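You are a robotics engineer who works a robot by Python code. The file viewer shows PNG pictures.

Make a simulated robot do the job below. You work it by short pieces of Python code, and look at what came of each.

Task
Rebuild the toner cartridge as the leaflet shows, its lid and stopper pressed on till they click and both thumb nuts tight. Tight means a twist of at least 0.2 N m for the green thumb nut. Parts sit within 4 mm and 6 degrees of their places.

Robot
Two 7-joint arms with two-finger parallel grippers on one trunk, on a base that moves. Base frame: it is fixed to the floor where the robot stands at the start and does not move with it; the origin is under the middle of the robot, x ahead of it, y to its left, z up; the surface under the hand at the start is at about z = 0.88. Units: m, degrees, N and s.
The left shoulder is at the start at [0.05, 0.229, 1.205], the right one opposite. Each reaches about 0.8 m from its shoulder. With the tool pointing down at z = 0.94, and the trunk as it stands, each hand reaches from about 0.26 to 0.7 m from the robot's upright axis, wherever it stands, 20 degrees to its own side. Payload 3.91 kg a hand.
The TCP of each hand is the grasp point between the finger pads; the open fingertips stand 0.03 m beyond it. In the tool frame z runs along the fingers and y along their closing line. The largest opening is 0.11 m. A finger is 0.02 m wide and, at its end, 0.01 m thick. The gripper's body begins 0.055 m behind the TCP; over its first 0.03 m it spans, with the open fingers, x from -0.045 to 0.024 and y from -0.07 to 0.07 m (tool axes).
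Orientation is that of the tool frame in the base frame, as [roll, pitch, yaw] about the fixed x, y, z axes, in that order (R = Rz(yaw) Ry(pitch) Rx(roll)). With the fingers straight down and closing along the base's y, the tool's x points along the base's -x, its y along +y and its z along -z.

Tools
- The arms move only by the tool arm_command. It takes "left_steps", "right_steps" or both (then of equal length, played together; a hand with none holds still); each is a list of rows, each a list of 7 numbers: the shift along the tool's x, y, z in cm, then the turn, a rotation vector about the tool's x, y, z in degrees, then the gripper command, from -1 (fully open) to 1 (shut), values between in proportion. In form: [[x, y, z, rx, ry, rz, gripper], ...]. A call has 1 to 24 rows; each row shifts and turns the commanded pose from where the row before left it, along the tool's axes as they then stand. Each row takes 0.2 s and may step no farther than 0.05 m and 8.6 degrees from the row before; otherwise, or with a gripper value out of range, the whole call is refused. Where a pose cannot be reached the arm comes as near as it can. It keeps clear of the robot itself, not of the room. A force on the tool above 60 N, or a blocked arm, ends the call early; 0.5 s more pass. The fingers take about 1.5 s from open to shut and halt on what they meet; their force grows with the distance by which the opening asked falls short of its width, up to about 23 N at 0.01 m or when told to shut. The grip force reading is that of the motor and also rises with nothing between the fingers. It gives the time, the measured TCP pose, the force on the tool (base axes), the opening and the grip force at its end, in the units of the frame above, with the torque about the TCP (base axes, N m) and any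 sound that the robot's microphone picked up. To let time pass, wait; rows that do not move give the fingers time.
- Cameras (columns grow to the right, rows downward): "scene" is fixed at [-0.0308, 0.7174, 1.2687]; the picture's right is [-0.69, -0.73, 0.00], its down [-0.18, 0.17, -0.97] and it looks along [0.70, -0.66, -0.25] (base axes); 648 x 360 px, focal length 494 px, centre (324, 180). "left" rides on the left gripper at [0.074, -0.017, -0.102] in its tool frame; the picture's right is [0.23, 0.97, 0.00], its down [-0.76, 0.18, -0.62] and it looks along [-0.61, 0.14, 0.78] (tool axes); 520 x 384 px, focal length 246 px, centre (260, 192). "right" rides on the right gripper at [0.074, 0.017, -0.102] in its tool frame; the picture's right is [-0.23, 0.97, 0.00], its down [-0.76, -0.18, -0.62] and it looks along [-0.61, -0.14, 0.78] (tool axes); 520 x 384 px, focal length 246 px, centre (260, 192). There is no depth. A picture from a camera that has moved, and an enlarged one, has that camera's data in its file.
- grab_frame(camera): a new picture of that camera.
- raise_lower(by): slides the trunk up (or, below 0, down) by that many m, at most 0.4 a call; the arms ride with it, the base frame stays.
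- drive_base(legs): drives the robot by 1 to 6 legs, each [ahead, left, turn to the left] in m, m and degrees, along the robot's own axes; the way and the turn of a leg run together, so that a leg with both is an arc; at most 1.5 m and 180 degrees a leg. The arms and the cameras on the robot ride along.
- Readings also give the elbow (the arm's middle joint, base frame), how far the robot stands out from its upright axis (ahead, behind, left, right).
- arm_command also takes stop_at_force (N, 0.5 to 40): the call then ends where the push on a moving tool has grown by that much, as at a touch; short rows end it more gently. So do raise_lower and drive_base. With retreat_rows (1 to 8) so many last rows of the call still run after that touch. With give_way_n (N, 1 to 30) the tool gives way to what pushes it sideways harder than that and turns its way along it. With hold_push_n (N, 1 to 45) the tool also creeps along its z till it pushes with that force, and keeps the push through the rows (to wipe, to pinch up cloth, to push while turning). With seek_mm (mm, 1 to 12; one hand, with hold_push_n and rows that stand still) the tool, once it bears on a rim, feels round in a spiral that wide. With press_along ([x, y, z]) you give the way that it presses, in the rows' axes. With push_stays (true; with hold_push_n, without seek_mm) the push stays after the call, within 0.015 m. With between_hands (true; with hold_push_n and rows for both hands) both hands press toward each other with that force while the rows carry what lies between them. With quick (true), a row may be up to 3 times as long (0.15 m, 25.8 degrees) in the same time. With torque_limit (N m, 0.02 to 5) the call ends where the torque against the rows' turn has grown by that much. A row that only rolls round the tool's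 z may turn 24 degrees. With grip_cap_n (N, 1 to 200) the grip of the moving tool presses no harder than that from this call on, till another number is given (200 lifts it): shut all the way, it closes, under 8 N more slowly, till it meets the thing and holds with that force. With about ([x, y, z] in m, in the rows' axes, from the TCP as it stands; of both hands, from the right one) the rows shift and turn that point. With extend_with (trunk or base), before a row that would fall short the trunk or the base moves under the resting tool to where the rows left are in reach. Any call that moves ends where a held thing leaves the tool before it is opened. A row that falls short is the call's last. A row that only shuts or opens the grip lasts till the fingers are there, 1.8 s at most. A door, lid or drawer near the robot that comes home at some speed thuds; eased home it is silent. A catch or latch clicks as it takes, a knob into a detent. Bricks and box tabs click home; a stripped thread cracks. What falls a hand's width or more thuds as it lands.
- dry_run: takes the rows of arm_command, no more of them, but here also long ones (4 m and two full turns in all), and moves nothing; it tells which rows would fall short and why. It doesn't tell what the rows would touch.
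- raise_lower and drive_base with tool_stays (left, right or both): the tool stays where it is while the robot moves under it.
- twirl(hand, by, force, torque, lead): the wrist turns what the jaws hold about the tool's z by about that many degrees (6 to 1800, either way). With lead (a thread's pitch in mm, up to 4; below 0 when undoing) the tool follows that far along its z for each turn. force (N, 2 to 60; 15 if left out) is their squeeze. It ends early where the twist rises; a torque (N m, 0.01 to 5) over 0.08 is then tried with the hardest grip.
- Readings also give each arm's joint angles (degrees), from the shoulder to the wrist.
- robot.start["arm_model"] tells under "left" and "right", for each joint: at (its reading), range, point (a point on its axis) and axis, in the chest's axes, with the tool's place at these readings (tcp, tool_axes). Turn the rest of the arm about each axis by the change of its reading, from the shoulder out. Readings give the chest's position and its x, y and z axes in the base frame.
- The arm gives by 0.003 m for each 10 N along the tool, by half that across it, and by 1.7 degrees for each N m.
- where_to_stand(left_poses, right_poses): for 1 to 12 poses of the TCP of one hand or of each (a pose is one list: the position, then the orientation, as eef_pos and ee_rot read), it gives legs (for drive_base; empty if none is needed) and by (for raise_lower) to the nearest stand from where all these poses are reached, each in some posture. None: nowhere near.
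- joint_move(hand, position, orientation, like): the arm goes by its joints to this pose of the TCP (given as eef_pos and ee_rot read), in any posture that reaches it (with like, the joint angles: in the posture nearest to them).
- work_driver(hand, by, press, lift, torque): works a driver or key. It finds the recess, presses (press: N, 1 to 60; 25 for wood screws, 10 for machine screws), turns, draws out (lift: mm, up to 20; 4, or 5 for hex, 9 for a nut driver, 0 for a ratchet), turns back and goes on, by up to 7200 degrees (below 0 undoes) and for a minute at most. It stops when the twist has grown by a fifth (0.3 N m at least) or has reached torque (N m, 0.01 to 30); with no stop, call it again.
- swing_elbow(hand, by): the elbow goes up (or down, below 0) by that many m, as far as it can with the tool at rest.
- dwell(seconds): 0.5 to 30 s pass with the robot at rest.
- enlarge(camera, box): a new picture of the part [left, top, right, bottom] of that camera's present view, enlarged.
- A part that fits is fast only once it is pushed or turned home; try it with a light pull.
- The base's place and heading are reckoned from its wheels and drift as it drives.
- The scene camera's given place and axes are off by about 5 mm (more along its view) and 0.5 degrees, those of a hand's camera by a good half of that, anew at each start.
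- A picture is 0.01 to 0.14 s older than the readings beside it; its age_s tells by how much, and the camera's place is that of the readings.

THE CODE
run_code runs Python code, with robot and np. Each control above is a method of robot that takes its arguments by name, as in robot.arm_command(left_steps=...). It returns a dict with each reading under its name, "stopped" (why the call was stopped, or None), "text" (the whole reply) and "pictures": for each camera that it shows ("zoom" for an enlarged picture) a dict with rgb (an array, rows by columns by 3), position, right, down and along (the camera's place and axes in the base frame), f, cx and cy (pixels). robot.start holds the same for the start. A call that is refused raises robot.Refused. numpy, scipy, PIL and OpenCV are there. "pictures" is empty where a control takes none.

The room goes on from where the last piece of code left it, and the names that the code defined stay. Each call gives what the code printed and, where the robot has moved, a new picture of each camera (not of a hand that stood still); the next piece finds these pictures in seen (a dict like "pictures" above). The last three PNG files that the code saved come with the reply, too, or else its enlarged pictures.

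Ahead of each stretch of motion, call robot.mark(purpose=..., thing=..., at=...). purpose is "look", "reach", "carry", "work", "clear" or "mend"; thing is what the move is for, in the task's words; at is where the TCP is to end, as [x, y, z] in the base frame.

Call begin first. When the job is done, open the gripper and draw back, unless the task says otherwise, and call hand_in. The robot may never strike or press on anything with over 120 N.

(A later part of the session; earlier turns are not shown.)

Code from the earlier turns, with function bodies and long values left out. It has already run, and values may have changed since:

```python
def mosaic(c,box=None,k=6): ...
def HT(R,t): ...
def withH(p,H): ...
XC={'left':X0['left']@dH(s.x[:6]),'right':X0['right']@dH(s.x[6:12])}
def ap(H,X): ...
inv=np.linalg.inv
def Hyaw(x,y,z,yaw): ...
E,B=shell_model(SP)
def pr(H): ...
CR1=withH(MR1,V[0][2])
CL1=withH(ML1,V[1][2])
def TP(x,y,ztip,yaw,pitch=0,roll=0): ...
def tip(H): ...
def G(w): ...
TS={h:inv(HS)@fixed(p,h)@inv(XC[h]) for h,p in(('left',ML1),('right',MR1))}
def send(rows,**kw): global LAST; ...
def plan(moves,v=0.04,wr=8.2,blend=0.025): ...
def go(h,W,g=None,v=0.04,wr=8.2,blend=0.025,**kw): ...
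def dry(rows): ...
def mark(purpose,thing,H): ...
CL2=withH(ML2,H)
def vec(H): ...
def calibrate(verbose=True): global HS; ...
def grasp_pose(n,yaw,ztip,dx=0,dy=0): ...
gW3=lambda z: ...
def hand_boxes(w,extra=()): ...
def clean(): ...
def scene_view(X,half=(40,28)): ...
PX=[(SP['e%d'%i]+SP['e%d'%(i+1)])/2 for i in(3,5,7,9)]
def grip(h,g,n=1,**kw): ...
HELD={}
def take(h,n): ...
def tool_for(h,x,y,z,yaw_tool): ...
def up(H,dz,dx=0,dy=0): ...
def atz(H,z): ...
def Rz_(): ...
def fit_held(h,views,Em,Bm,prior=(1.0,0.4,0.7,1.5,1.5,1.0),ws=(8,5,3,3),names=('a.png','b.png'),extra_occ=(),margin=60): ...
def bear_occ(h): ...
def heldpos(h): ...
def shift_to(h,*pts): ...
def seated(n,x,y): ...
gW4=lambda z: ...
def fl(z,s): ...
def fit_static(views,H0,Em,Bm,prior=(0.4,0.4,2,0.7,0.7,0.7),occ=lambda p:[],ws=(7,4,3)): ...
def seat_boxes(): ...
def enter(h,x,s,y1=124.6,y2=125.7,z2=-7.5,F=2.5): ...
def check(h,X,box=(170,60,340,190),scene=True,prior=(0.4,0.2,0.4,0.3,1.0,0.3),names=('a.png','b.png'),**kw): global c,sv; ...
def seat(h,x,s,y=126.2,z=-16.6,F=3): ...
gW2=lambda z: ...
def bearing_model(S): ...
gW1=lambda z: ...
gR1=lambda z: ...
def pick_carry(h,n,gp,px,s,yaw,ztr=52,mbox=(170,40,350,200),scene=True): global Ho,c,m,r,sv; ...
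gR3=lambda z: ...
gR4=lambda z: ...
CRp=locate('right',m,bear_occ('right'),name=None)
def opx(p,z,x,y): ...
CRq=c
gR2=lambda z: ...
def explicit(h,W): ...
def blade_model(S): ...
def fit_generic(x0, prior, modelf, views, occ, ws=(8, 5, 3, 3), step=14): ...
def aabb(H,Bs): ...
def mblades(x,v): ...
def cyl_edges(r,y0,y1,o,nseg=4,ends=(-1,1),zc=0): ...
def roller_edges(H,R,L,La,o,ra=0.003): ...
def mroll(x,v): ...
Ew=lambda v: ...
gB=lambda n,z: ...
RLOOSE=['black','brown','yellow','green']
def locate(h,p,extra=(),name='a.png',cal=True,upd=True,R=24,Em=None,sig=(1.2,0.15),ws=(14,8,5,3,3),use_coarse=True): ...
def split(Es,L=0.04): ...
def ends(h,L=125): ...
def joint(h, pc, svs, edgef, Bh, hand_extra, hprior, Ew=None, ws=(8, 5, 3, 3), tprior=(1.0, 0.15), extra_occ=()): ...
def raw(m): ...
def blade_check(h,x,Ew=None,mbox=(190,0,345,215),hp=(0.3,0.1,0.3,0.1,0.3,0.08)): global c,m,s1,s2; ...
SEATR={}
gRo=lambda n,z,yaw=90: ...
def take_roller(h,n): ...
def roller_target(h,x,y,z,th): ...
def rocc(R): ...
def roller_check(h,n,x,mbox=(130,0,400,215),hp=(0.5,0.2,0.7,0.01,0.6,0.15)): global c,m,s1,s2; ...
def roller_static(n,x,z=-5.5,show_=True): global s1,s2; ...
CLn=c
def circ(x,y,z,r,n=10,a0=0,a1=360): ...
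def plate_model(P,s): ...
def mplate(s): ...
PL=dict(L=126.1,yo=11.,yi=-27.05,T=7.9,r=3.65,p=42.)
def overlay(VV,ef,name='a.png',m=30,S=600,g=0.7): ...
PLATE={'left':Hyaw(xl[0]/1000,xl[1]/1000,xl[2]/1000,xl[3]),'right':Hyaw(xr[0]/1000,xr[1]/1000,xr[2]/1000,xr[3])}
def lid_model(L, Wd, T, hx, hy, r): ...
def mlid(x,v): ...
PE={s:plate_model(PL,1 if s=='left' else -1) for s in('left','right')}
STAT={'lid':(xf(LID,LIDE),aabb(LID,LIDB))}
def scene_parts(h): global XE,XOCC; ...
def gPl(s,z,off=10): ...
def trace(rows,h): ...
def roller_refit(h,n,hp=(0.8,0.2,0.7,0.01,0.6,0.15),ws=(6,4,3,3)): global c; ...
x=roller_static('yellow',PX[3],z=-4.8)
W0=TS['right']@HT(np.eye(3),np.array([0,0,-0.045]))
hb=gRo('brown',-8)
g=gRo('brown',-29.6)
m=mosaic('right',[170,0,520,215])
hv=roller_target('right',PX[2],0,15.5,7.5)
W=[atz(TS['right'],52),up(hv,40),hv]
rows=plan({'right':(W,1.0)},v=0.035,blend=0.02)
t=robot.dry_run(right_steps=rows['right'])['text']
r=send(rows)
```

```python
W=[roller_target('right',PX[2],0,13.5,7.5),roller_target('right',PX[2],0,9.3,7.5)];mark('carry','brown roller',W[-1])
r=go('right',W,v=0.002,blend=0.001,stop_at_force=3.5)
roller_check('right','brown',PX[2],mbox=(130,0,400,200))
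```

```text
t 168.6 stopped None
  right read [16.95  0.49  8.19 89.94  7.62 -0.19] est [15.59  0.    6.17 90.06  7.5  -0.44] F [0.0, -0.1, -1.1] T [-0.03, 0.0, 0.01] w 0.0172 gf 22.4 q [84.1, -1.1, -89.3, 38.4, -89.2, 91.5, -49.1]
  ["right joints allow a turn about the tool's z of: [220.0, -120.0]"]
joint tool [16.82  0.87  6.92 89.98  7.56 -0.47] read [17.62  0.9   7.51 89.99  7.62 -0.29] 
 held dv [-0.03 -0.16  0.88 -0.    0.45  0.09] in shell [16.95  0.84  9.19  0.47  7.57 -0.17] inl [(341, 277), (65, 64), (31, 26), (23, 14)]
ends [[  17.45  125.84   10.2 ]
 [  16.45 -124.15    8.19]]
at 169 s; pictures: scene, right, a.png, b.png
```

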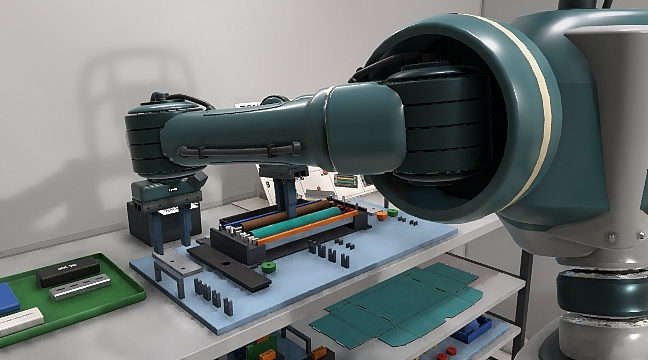

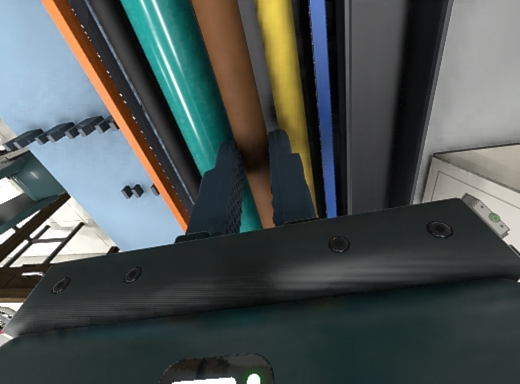

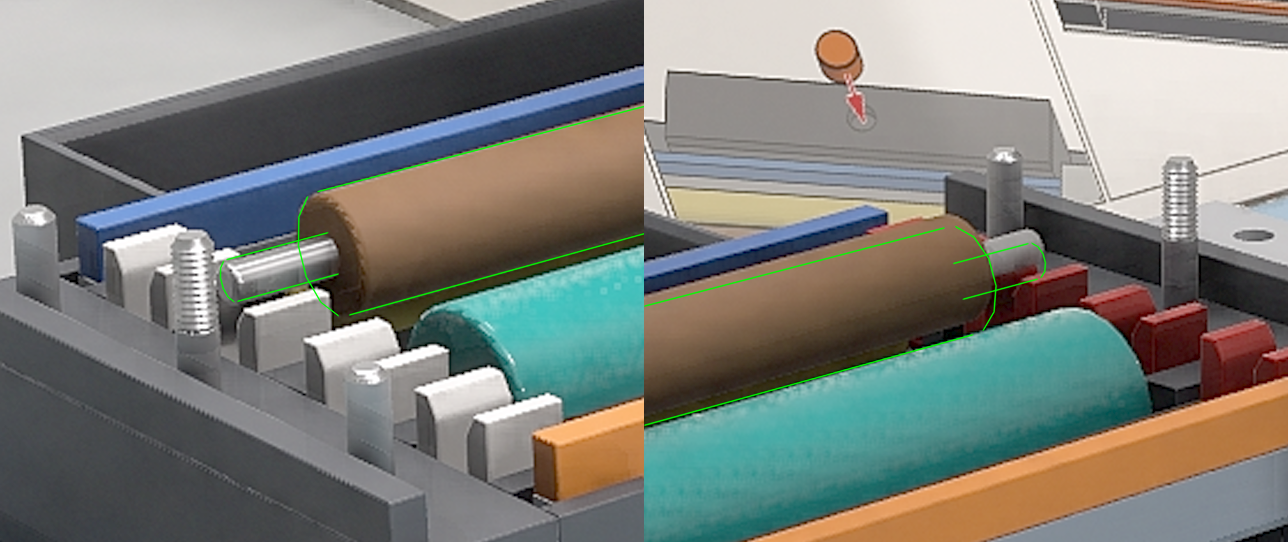

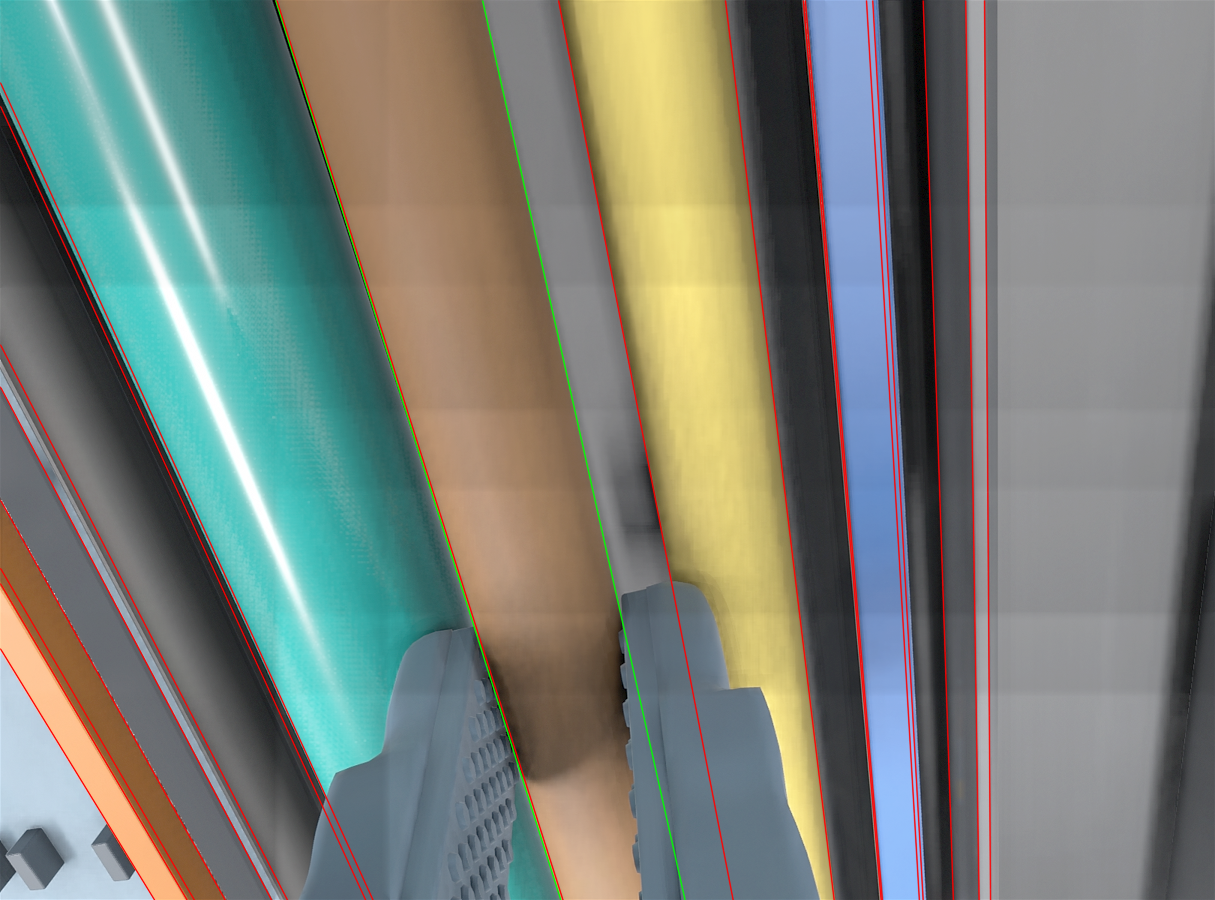

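```python
mark('clear','brown roller',TS['right']);r=grip('right',G(22))
x=roller_static('brown',PX[2],z=-4.8)
```

```text
t 169.2 stopped None
  right read [17.1   0.49  8.19 89.94  7.52 -0.19] est [16.82  0.87  6.92 89.98  7.56 -0.47] F [0.1, -0.2, -0.5] T [-0.03, 0.03, 0.0] w 0.022 gf 0.0 q [84.1, -1.2, -89.3, 38.3, -89.2, 91.4, -49.1]
  ["right joints allow a turn about the tool's z of: [220.0, -120.0]"]
[16.03  0.86 -5.04  0.    0.01] 
 sd [0.39 0.72 0.2  0.12 0.2 ] [(19, 19), (16, 16)]
at 169 s; pictures: scene, right, b.png
```

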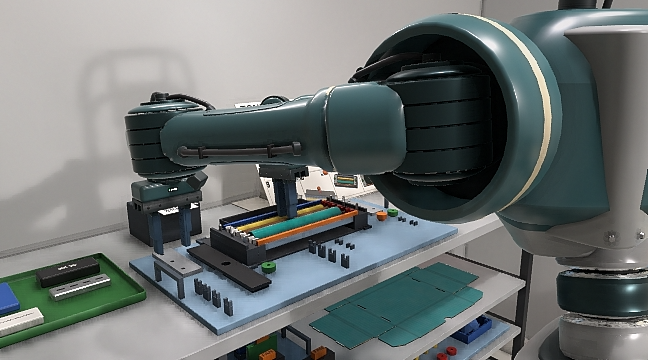

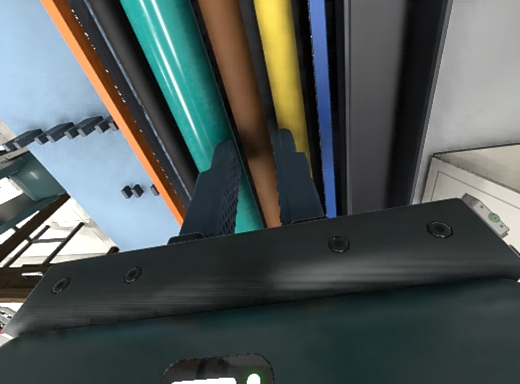

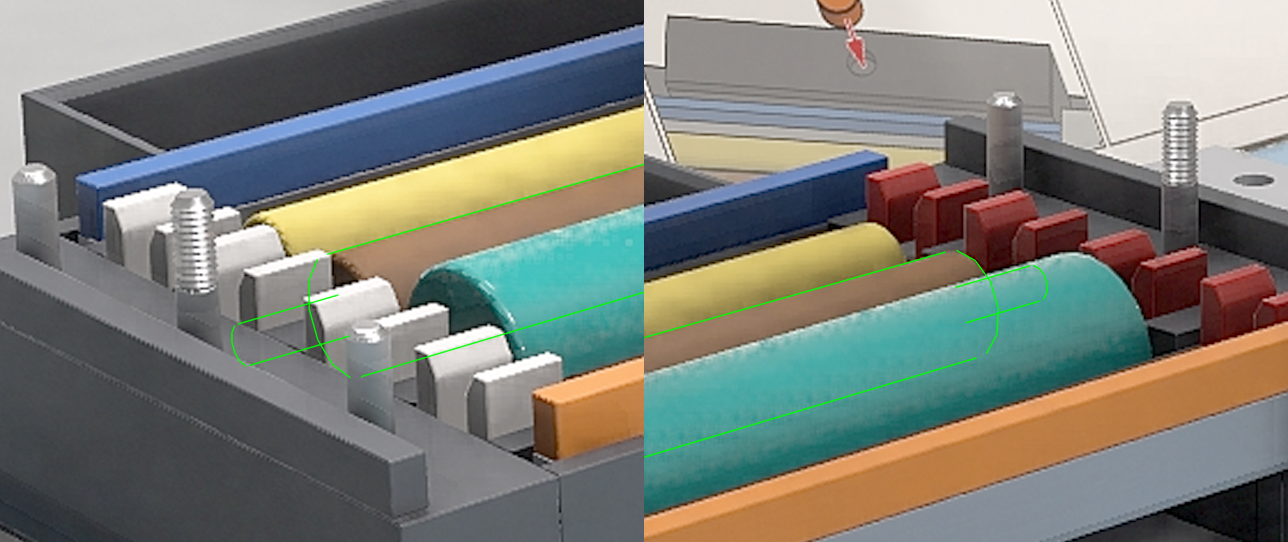

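```python
SEATR['brown']=x;HELD['right']=None;SEATR['black'][2]=-4.8
W0=TS['right']@HT(np.eye(3),np.array([0,0,-0.035]))
hr=gPl('right',-10);W=[W0,TP(20,-40,60,100),TP(50,-225,56,175),hr]
rows=plan({'right':(W,lambda u,H:G(22) if u<0.1 else G(46))},v=0.04,blend=0.02);trace(rows,'right')
t=robot.dry_run(right_steps=rows['right'])['text'];print(t);assert 'every row' in t
mark('reach','right end plate',hr);r=send(rows)
scene_parts('right');m=mosaic('right',[130,0,470,215]);c=locate('right',m,name='a.png')
scene_parts('left');m=mosaic('left',[40,0,390,215]);c=locate('left',m,name='b.png')
```

```text
[19.04  0.73 23.68 89.98  7.56 -0.47]  0.6
[ 20.86 -15.04  48.5   93.82   4.66  -0.45]  0.16
[ 20.87 -39.09  57.52 100.44   0.96  -0.15]  0.16
[ 23.19 -59.69  59.57 107.98   0.    -0.  ]  0.16
[ 26.24 -78.51  59.17 115.61   0.     0.  ]  0.16
[ 29.3  -97.32  58.76 123.24   0.     0.  ]  0.16
[  32.35 -116.14   58.35  130.87    0.      0.  ]  0.16
[  35.4  -134.95   57.95  138.5     0.      0.  ]  0.16
[  38.45 -153.77   57.54  146.12    0.      0.  ]  0.16
[  41.5  -172.59   57.13  153.75    0.      0.  ]  0.16
[  44.55 -191.4    56.73  161.38    0.      0.  ]  0.16
[  47.61 -210.24   55.98  169.01    0.      0.  ]  0.16
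[  50.79 -228.9    39.26  176.21    0.      0.  ]  0.16
[  52.39 -236.87    6.43  178.7     0.      0.  ]  0.16
[  53.18 -240.8   -10.    179.93    0.      0.  ]  0.16
every row is in reach
t 172.8 stopped None
  right read [  52.59 -239.44   -8.32  180.04    0.21   -0.42] est [  53.18 -240.8   -10.    179.93    0.      0.  ] F [0.4, -0.2, -0.3] T [-0.02, 0.01, -0.02] w 0.0459 gf 0.0 q [82.9, 31.1, -89.9, 55.6, -92.9, 84.0, -154.0]
  ["right joints allow a turn about the tool's z of: [320.0, -10.0]"]
locate right n 308 inl 271 med 0.21 coarse 5.3 
  vision [  51.24 -240.35   -8.75  179.85    0.45   -0.42] 
  pred   [  53.18 -240.8   -10.    179.93    0.      0.  ] 
  read   [  52.38 -239.39   -8.56  180.02    0.15   -0.41] sd [0.06 0.05 0.04 0.05 0.05 0.02]
locate left n 434 inl 348 med 0.5 coarse 3.83 
  vision [ 52.07 241.05  -7.3  179.6    0.27   0.02] 
  pred   [ 52.98 240.46  -8.   179.98   0.     0.  ] 
  read   [ 51.72 240.51  -8.27 179.48   0.29  -0.05] sd [0.04 0.04 0.03 0.04 0.04 0.02]
at 173 s; pictures: scene, right, a.png, b.png
```

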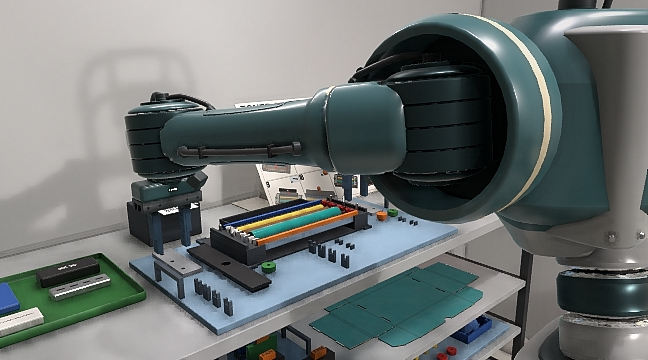

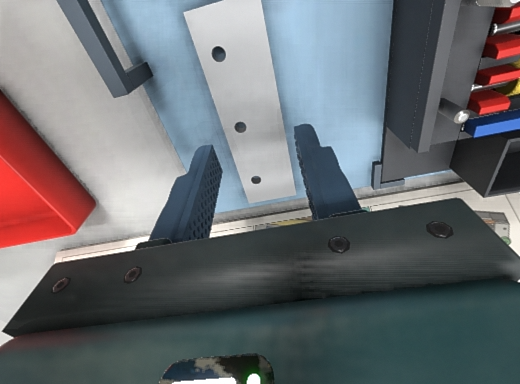

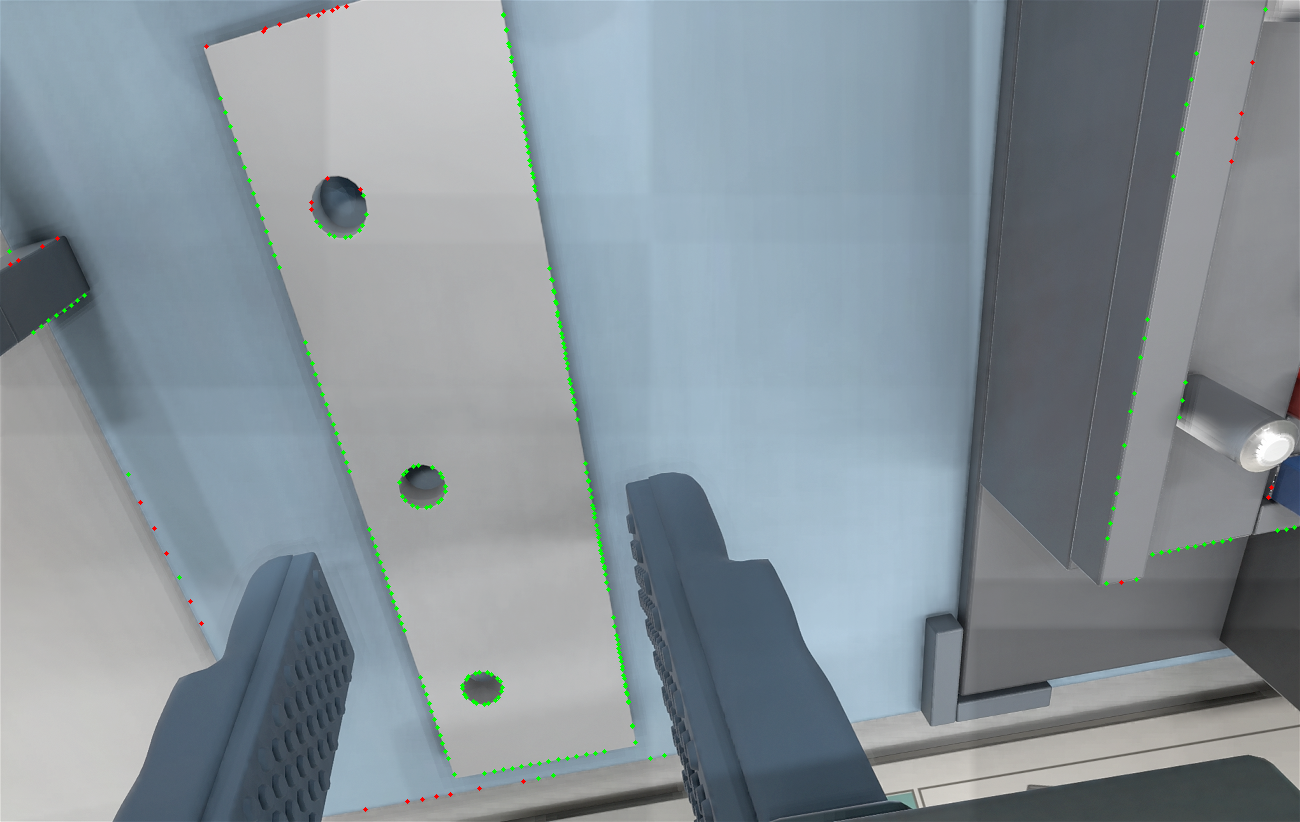

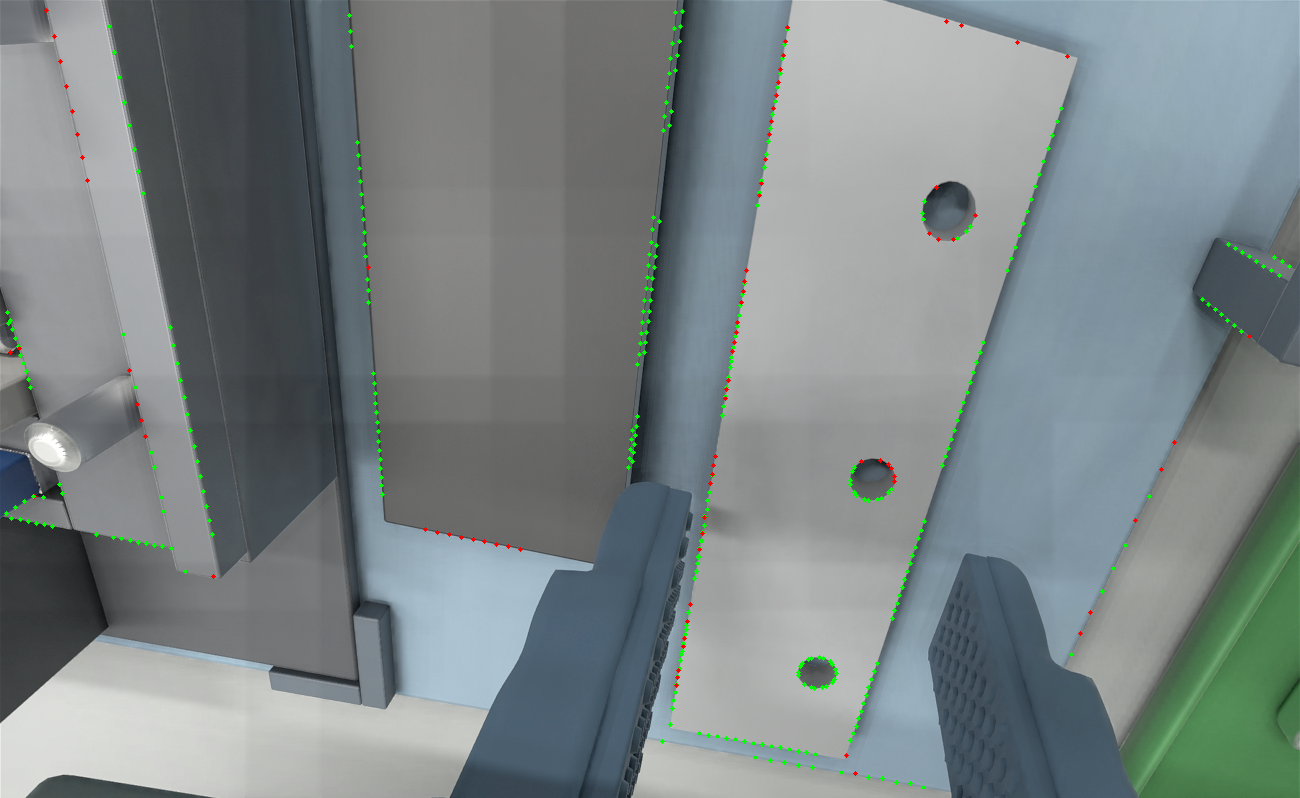

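```python
gl=up(gPl('left',-33.8),0,0,0.2);gr=gPl('right',-33.8)
mark('reach','end plates',gl)
rows=plan({'left':([atz(gl,-16),gl],G(41.2)),'right':([atz(gr,-17),gr],G(46))},v=0.005,blend=0.004)
r=send(rows,stop_at_force=4.5)
scene_parts('right');m=mosaic('right',[130,0,470,215]);c=locate('right',m,name='a.png')
scene_parts('left');m=mosaic('left',[40,0,390,215]);c=locate('left',m,name='b.png')
```

```text
t 174.6 stopped None
  left read [ 53.54 240.32 -33.64 180.14  -0.09   0.38] est [ 52.98 240.66 -33.8  179.98   0.     0.  ] F [0.3, -1.0, 1.0] T [-0.01, 0.02, -0.02] w 0.0417 gf 0.1 q [80.3, 22.4, -89.4, 48.8, 85.0, -81.5, 25.6]
  right read [  55.22 -240.69  -33.92  179.74   -0.19   -0.02] est [  53.18 -240.8   -33.8   179.93   -0.      0.  ] F [0.0, 0.0, 1.0] T [-0.06, -0.03, -0.01] w 0.0462 gf 0.7 q [80.4, 29.9, -90.1, 52.5, -93.5, 81.0, -155.6]
  ["left joints allow a turn about the tool's z of: [190.0, -140.0]", "right joints allow a turn about the tool's z of: [330.0, -10.0]"]
locate right n 204 inl 193 med 0.66 coarse 6.9 
  vision [  55.19 -242.23  -34.54  179.74    0.16   -0.01] 
  pred   [  53.18 -240.8   -33.8   179.93   -0.      0.  ] 
  read   [  54.93 -240.99  -34.79  179.83   -0.21   -0.05] sd [0.06 0.04 0.07 0.07 0.08 0.02]
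locate left n 320 inl 297 med 0.54 coarse 3.94 
  vision [ 54.2  240.4  -34.52 180.11   0.1    0.25] 
  pred   [ 52.98 240.66 -33.8  179.98   0.     0.  ] 
  read   [ 54.27 239.91 -35.15 180.14  -0.04   0.37] sd [0.04 0.03 0.04 0.05 0.06 0.02]
at 175 s; pictures: scene, right, left, a.png, b.png
```

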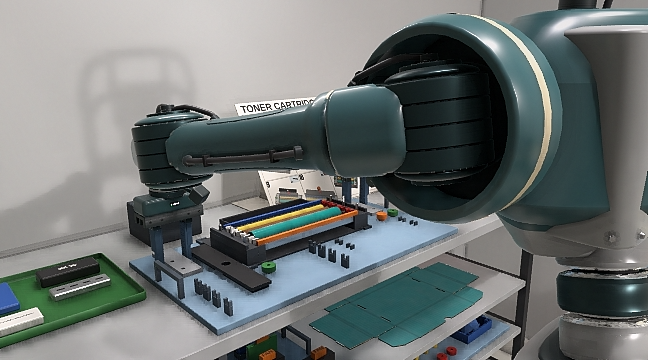

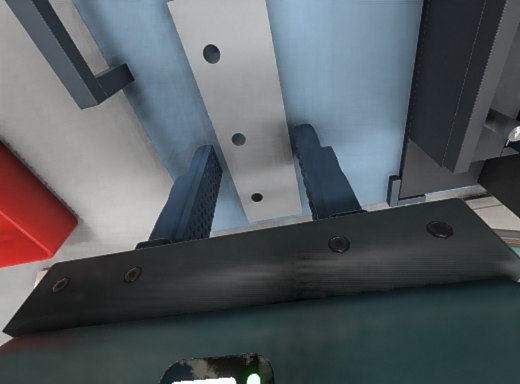

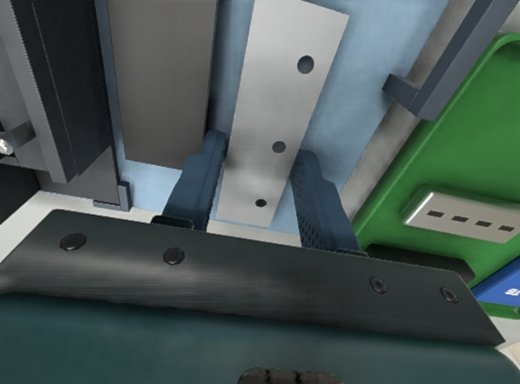

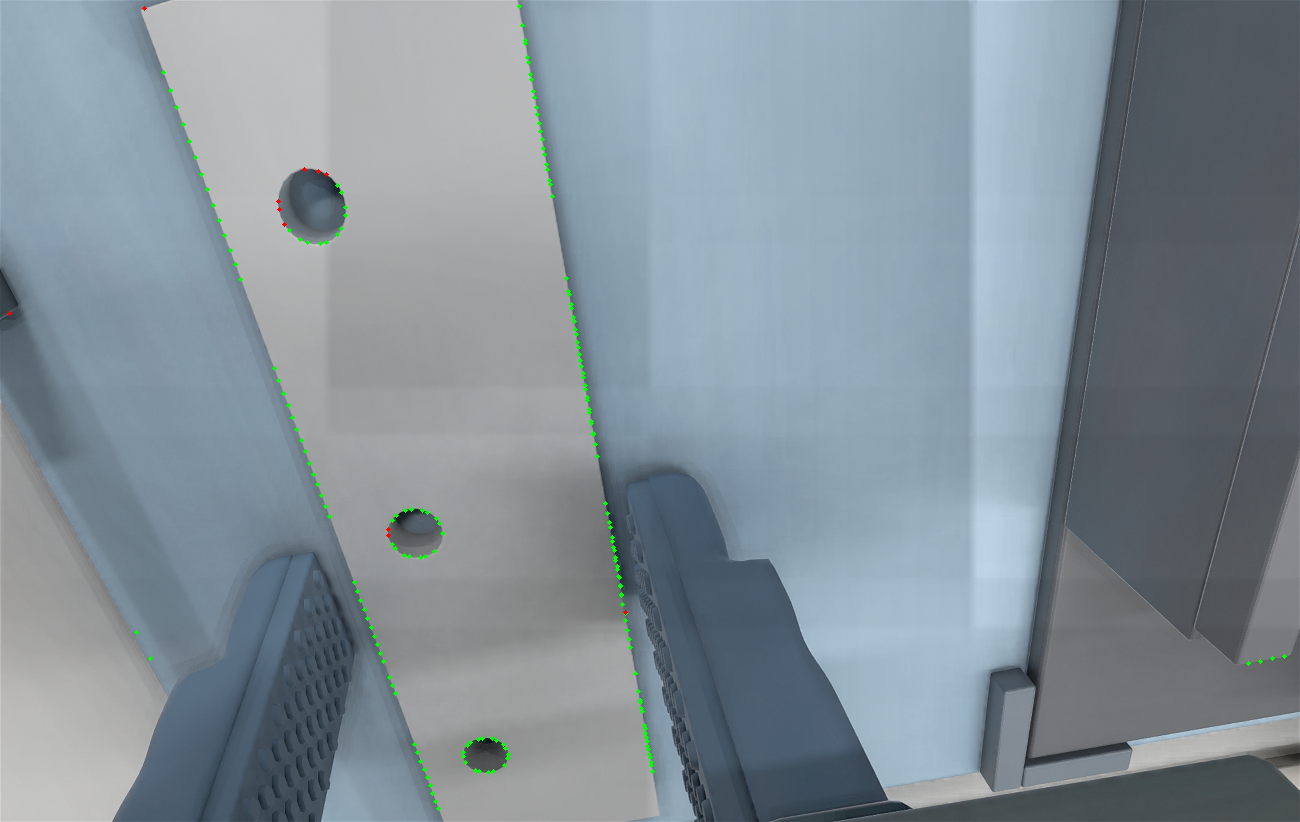

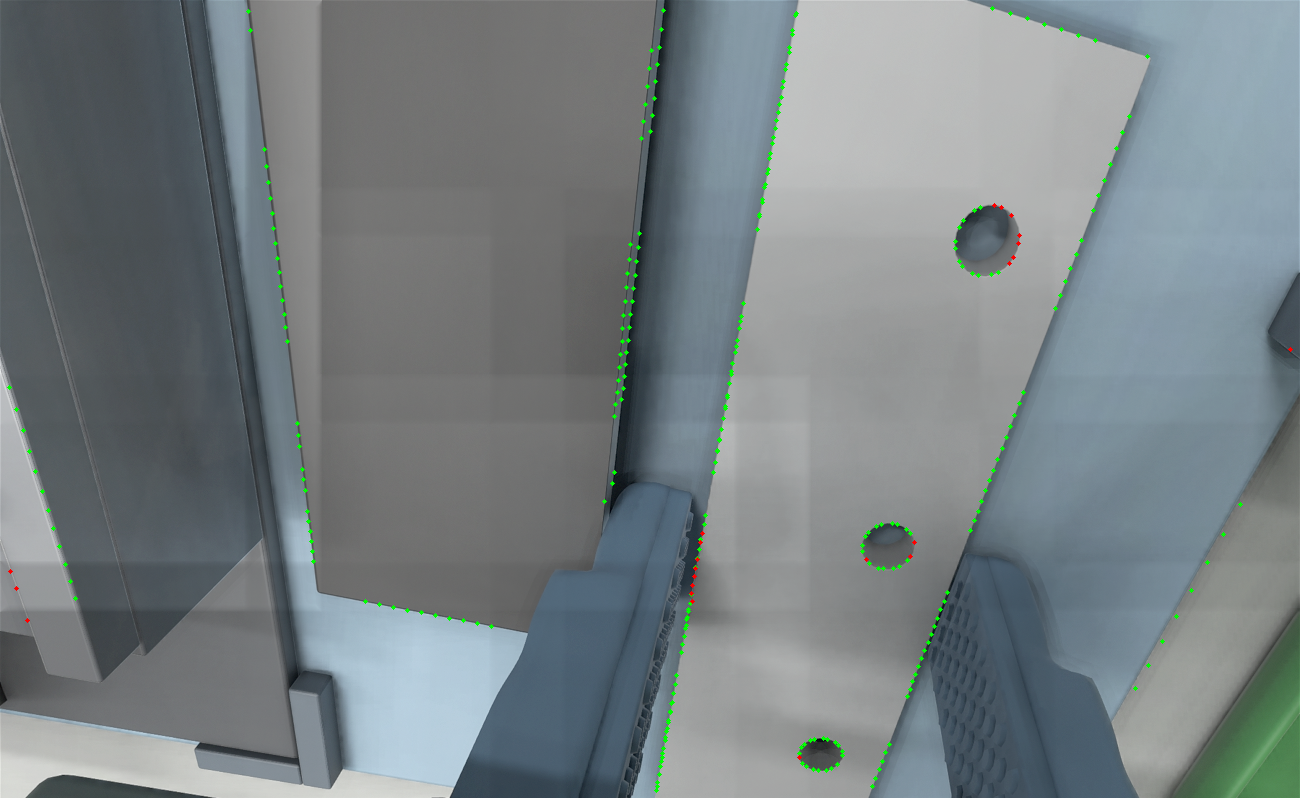

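```python
r=send({'left':[[0,0,0,0,0,0,1.0]],'right':[[0,0,0,0,0,0,1.0]]})
for h,bx,nm in(('left',[170,0,380,215],'b.png'),('right',[140,0,350,215],'a.png')):
    Hb=inv(TS[h])@PLATE[h];s=1 if h=='left' else -1
    # the jaws centre the plate
    c0=ap(Hb,np.array([0,s*(PL['yo']+PL['yi'])/2,0])/1000);Hb[1,3]-=c0[1];HELD[h]=Hb;STAT.pop('plate'+h,None)
    m=mosaic(h,bx);clean();v=withH(m,TS[h]@XC[h])
    fit_held(h,[v],PE[h][0],PE[h][1],prior=(0.7,0.5,0.5,1,1,1),ws=(10,6,4,3),names=(nm,))
    print(pr(HELD[h]))
```

```text
t 175.4 stopped None
  left read [ 53.23 240.11 -33.54 180.14  -0.09   0.18] est [ 54.2  240.4  -34.52 180.11   0.1    0.25] F [0.7, 0.3, -0.8] T [-0.02, -0.03, 0.0] w 0.037 gf 23.3 q [80.3, 22.2, -89.4, 48.5, 85.0, -81.7, 25.5]
  right read [  55.03 -240.85  -33.82  179.84   -0.29    0.38] est [  55.19 -242.23  -34.54  179.74    0.16   -0.01] F [0.0, -0.2, 2.4] T [-0.04, 0.04, 0.01] w 0.0371 gf 23.0 q [80.4, 30.4, -90.0, 53.4, -93.6, 80.6, -155.3]
  ["left joints allow a turn about the tool's z of: [190.0, -140.0]", "right joints allow a turn about the tool's z of: [330.0, -10.0]"]
held dv [ 0.06  0.13 -0.07  0.88 -0.27  0.1 ] sd [0.03 0.02 0.06 0.2  0.09 0.02] n [(214, 183)] 
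  in shell frame [ 42.93 248.54 -27.94  -0.88  -0.27  -0.12]
[  11.23    8.16   23.36  179.22    0.02 -179.78]
held dv [ 0.38  0.09 -0.08 -0.75  0.24  0.84] sd [0.04 0.02 0.06 0.2  0.09 0.02] n [(198, 167)] 
  in shell frame [  42.78 -250.09  -27.81    0.75    0.25   -0.91]
[  12.37   -7.94   23.29 -179.09   -0.24 -179.35]
at 175 s; pictures: scene, right, left, b.png, a.png
```

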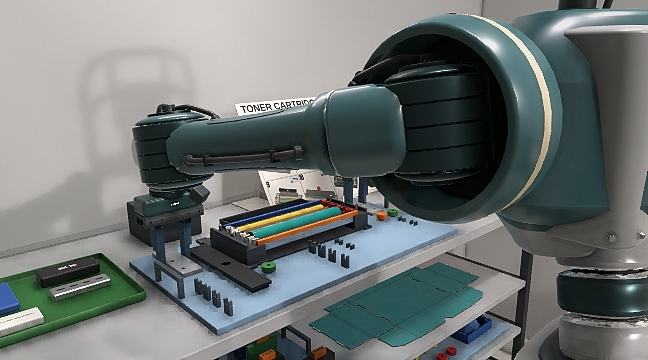

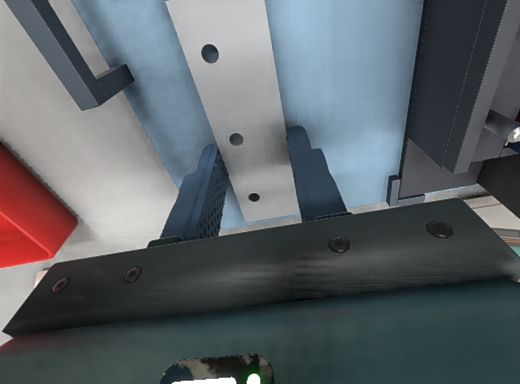

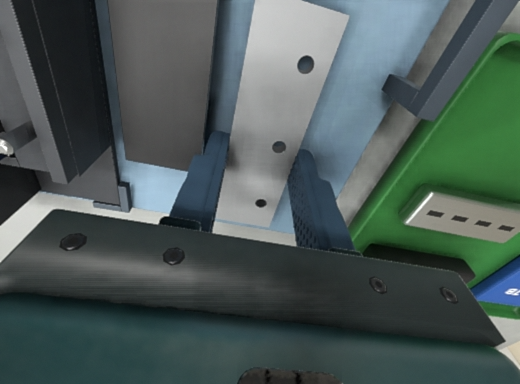

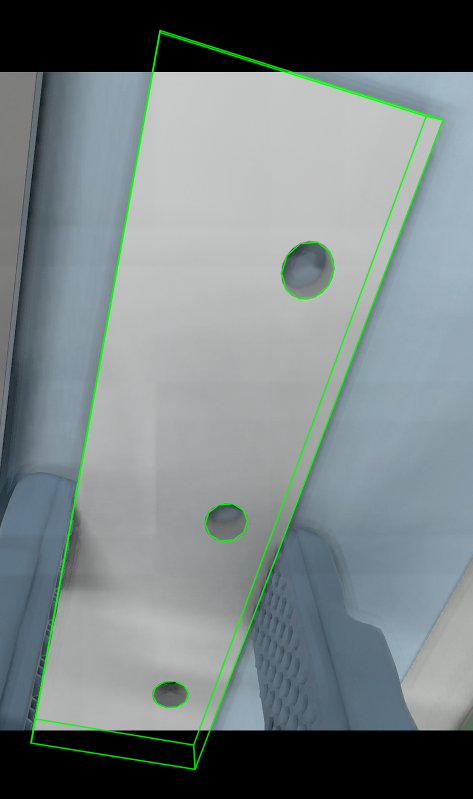

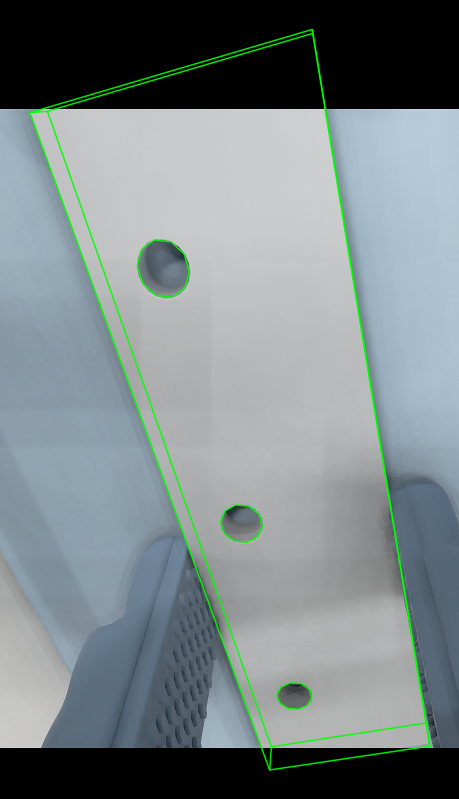

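```python
def vcyl(x,y,r,z0,z1,v):
    o=v['position']*1000;d=np.array([o[0]-x,o[1]-y]);D=np.linalg.norm(d);a=np.arctan2(d[1],d[0]);b=np.arccos(min(1,r/D))
    return [(np.array([x+r*np.cos(a+s*b),y+r*np.sin(a+s*b),z0])/1000,np.array([x+r*np.cos(a+s*b),y+r*np.sin(a+s*b),z1])/1000) for s in(-1,1)]
def mpins(x,v):
    e=[]
    for i in range(3): e+=vcyl(x[2*i],x[2*i+1],x[6],6 if i!=1 else 4,16 if i!=1 else 12,v)
    return e,[]
sL=scene_view([0,146,10]);sR=scene_view([0,-146,10])
ml=withH(mosaic('left',[0,0,130,130]),TS['left']@XC['left']);mr=withH(mosaic('right',[400,0,520,130]),TS['right']@XC['right']);clean()
PINS={}
for h,VV,s in(('left',[sL,CL1,CL2,CR1,CLn,ml],1),('right',[sR,CR1,CRp,CRq,CL1,mr],-1)):
    x=fit_generic([-42,s*146.2,0,s*146.2,42,s*146.2,3.0],[.6]*6+[.1],mpins,[(v,None) for v in VV],B,ws=(5,4,3,3),step=4)
    PINS[h]=x
    overlay(VV,lambda v:mpins(x,v)[0],name='a.png' if h=='left' else 'b.png',S=480,m=40)
```

```text
[-41.89 146.28   0.   146.27  42.13 146.28   3.01] 
 sd [0.5  0.28 0.34 0.27 0.4  0.27 0.1 ] [(11, 11), (10, 9), (9, 8), (0, 0), (0, 0), (0, 0)]
[ -42.   -146.19   -0.01 -146.15   42.   -146.2     3.  ] 
 sd [0.57 0.21 0.59 0.16 0.6  0.6  0.1 ] [(0, 0), (0, 0), (0, 0), (17, 14), (0, 0), (0, 0)]
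at 175 s; pictures: a.png, b.png
```

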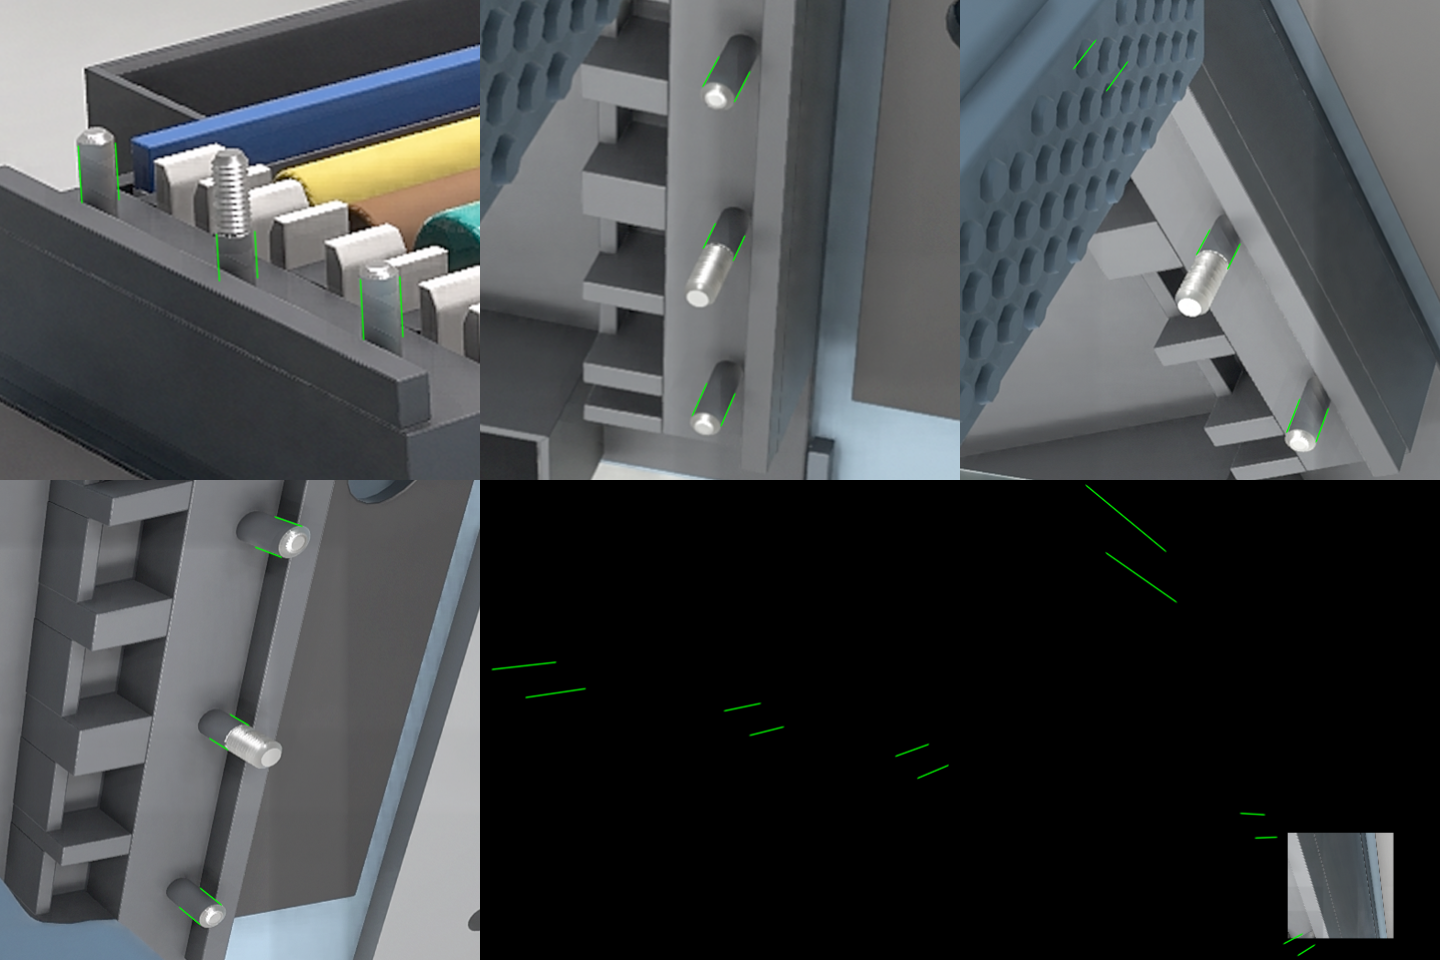

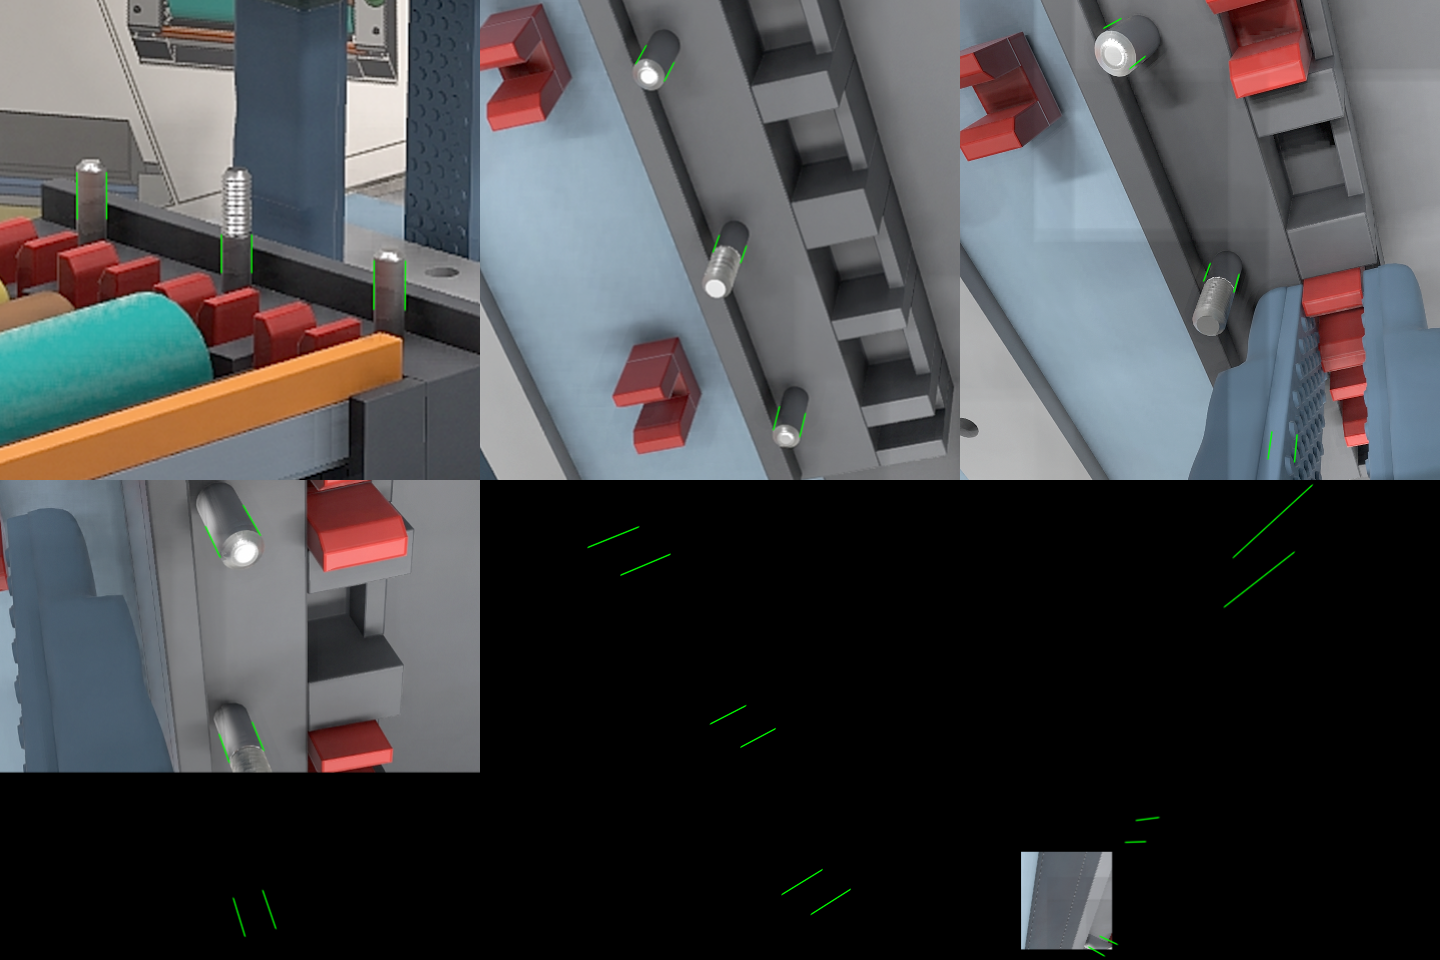

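```python
PL['r']=3.73;PE={s:plate_model(PL,1 if s=='left' else -1) for s in('left','right')}
for h,bx in(('left',[170,0,380,215]),('right',[140,0,350,215])):
    Ho=TS[h]@HELD[h];yaw=np.degrees(np.arctan2(Ho[1,0],Ho[0,0]));HELD[h]=inv(TS[h])@Hyaw(*Ho[:3,3],yaw)
    m=mosaic(h,bx);clean();v=withH(m,TS[h]@XC[h])
    fit_held(h,[v],PE[h][0],PE[h][1],prior=(0.7,0.5,0.5,0.08,0.2,1),ws=(5,4,3),names=(None,));print(pr(HELD[h]))
SY={'left':146.2,'right':-146.2}
def plate_target(h,z,dx=0,dy=0): return Hyaw(dx/1000,(SY[h]+dy)/1000,z/1000,0)@inv(HELD[h])
hv={h:plate_target(h,37.5) for h in SY}
rows=plan({h:([atz(TS[h],52),atz(hv[h],54),hv[h]],1.0) for h in SY},v=0.03,blend=0.02)
trace(rows,'left');dry(rows)
```

```text
held dv [-0.01 -0.06 -0.06  0.07 -0.15 -0.02] sd [0.02 0.02 0.06 0.08 0.08 0.02] n [(216, 193)] 
  in shell frame [ 42.94 248.49 -27.88  -0.07  -0.15  -0.09]
[  11.22    8.1    23.3  -179.97   -0.1  -179.8 ]
held dv [-0.06  0.03  0.04 -0.06  0.25 -0.01] sd [0.03 0.02 0.07 0.08 0.08 0.02] n [(197, 175)] 
  in shell frame [  42.84 -250.06  -27.85    0.06    0.25   -0.9 ]
[  12.31   -7.9    23.33 -179.78   -0.24 -179.36]
[ 54.2  240.4  -22.3  180.11   0.1    0.25] [ 42.9 248.5 -15.7] 1.0
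[ 54.2  240.4    2.16 180.11   0.1    0.25] [ 42.9 248.5   8.8] 1.0
[ 54.2  240.4   29.06 180.11   0.1    0.25] [ 42.9 248.5  35.7] 1.0
[ 49.75 229.8   51.01 180.12   0.09   0.24] [ 38.5 237.9  57.7] 1.0
[ 39.39 205.13  52.69 180.14   0.07   0.2 ] [ 28.1 213.2  59.3] 1.0
[ 28.98 180.33  53.17 180.16   0.06   0.16] [ 17.7 188.4  59.8] 1.0
[ 18.56 155.53  53.64 180.18   0.04   0.13] [  7.3 163.6  60.3] 1.0
[ 11.26 138.14  43.05 180.2    0.03   0.1 ] [  0.  146.2  49.7] 1.0
[ 11.26 138.14  30.82 180.2    0.03   0.1 ] [  0.  146.2  37.5] 1.0
9 rows: every row is in reach
at 175 s; pictures: scene, 1297_zoom.png, 1298_zoom.png, 1299_zoom.png
```

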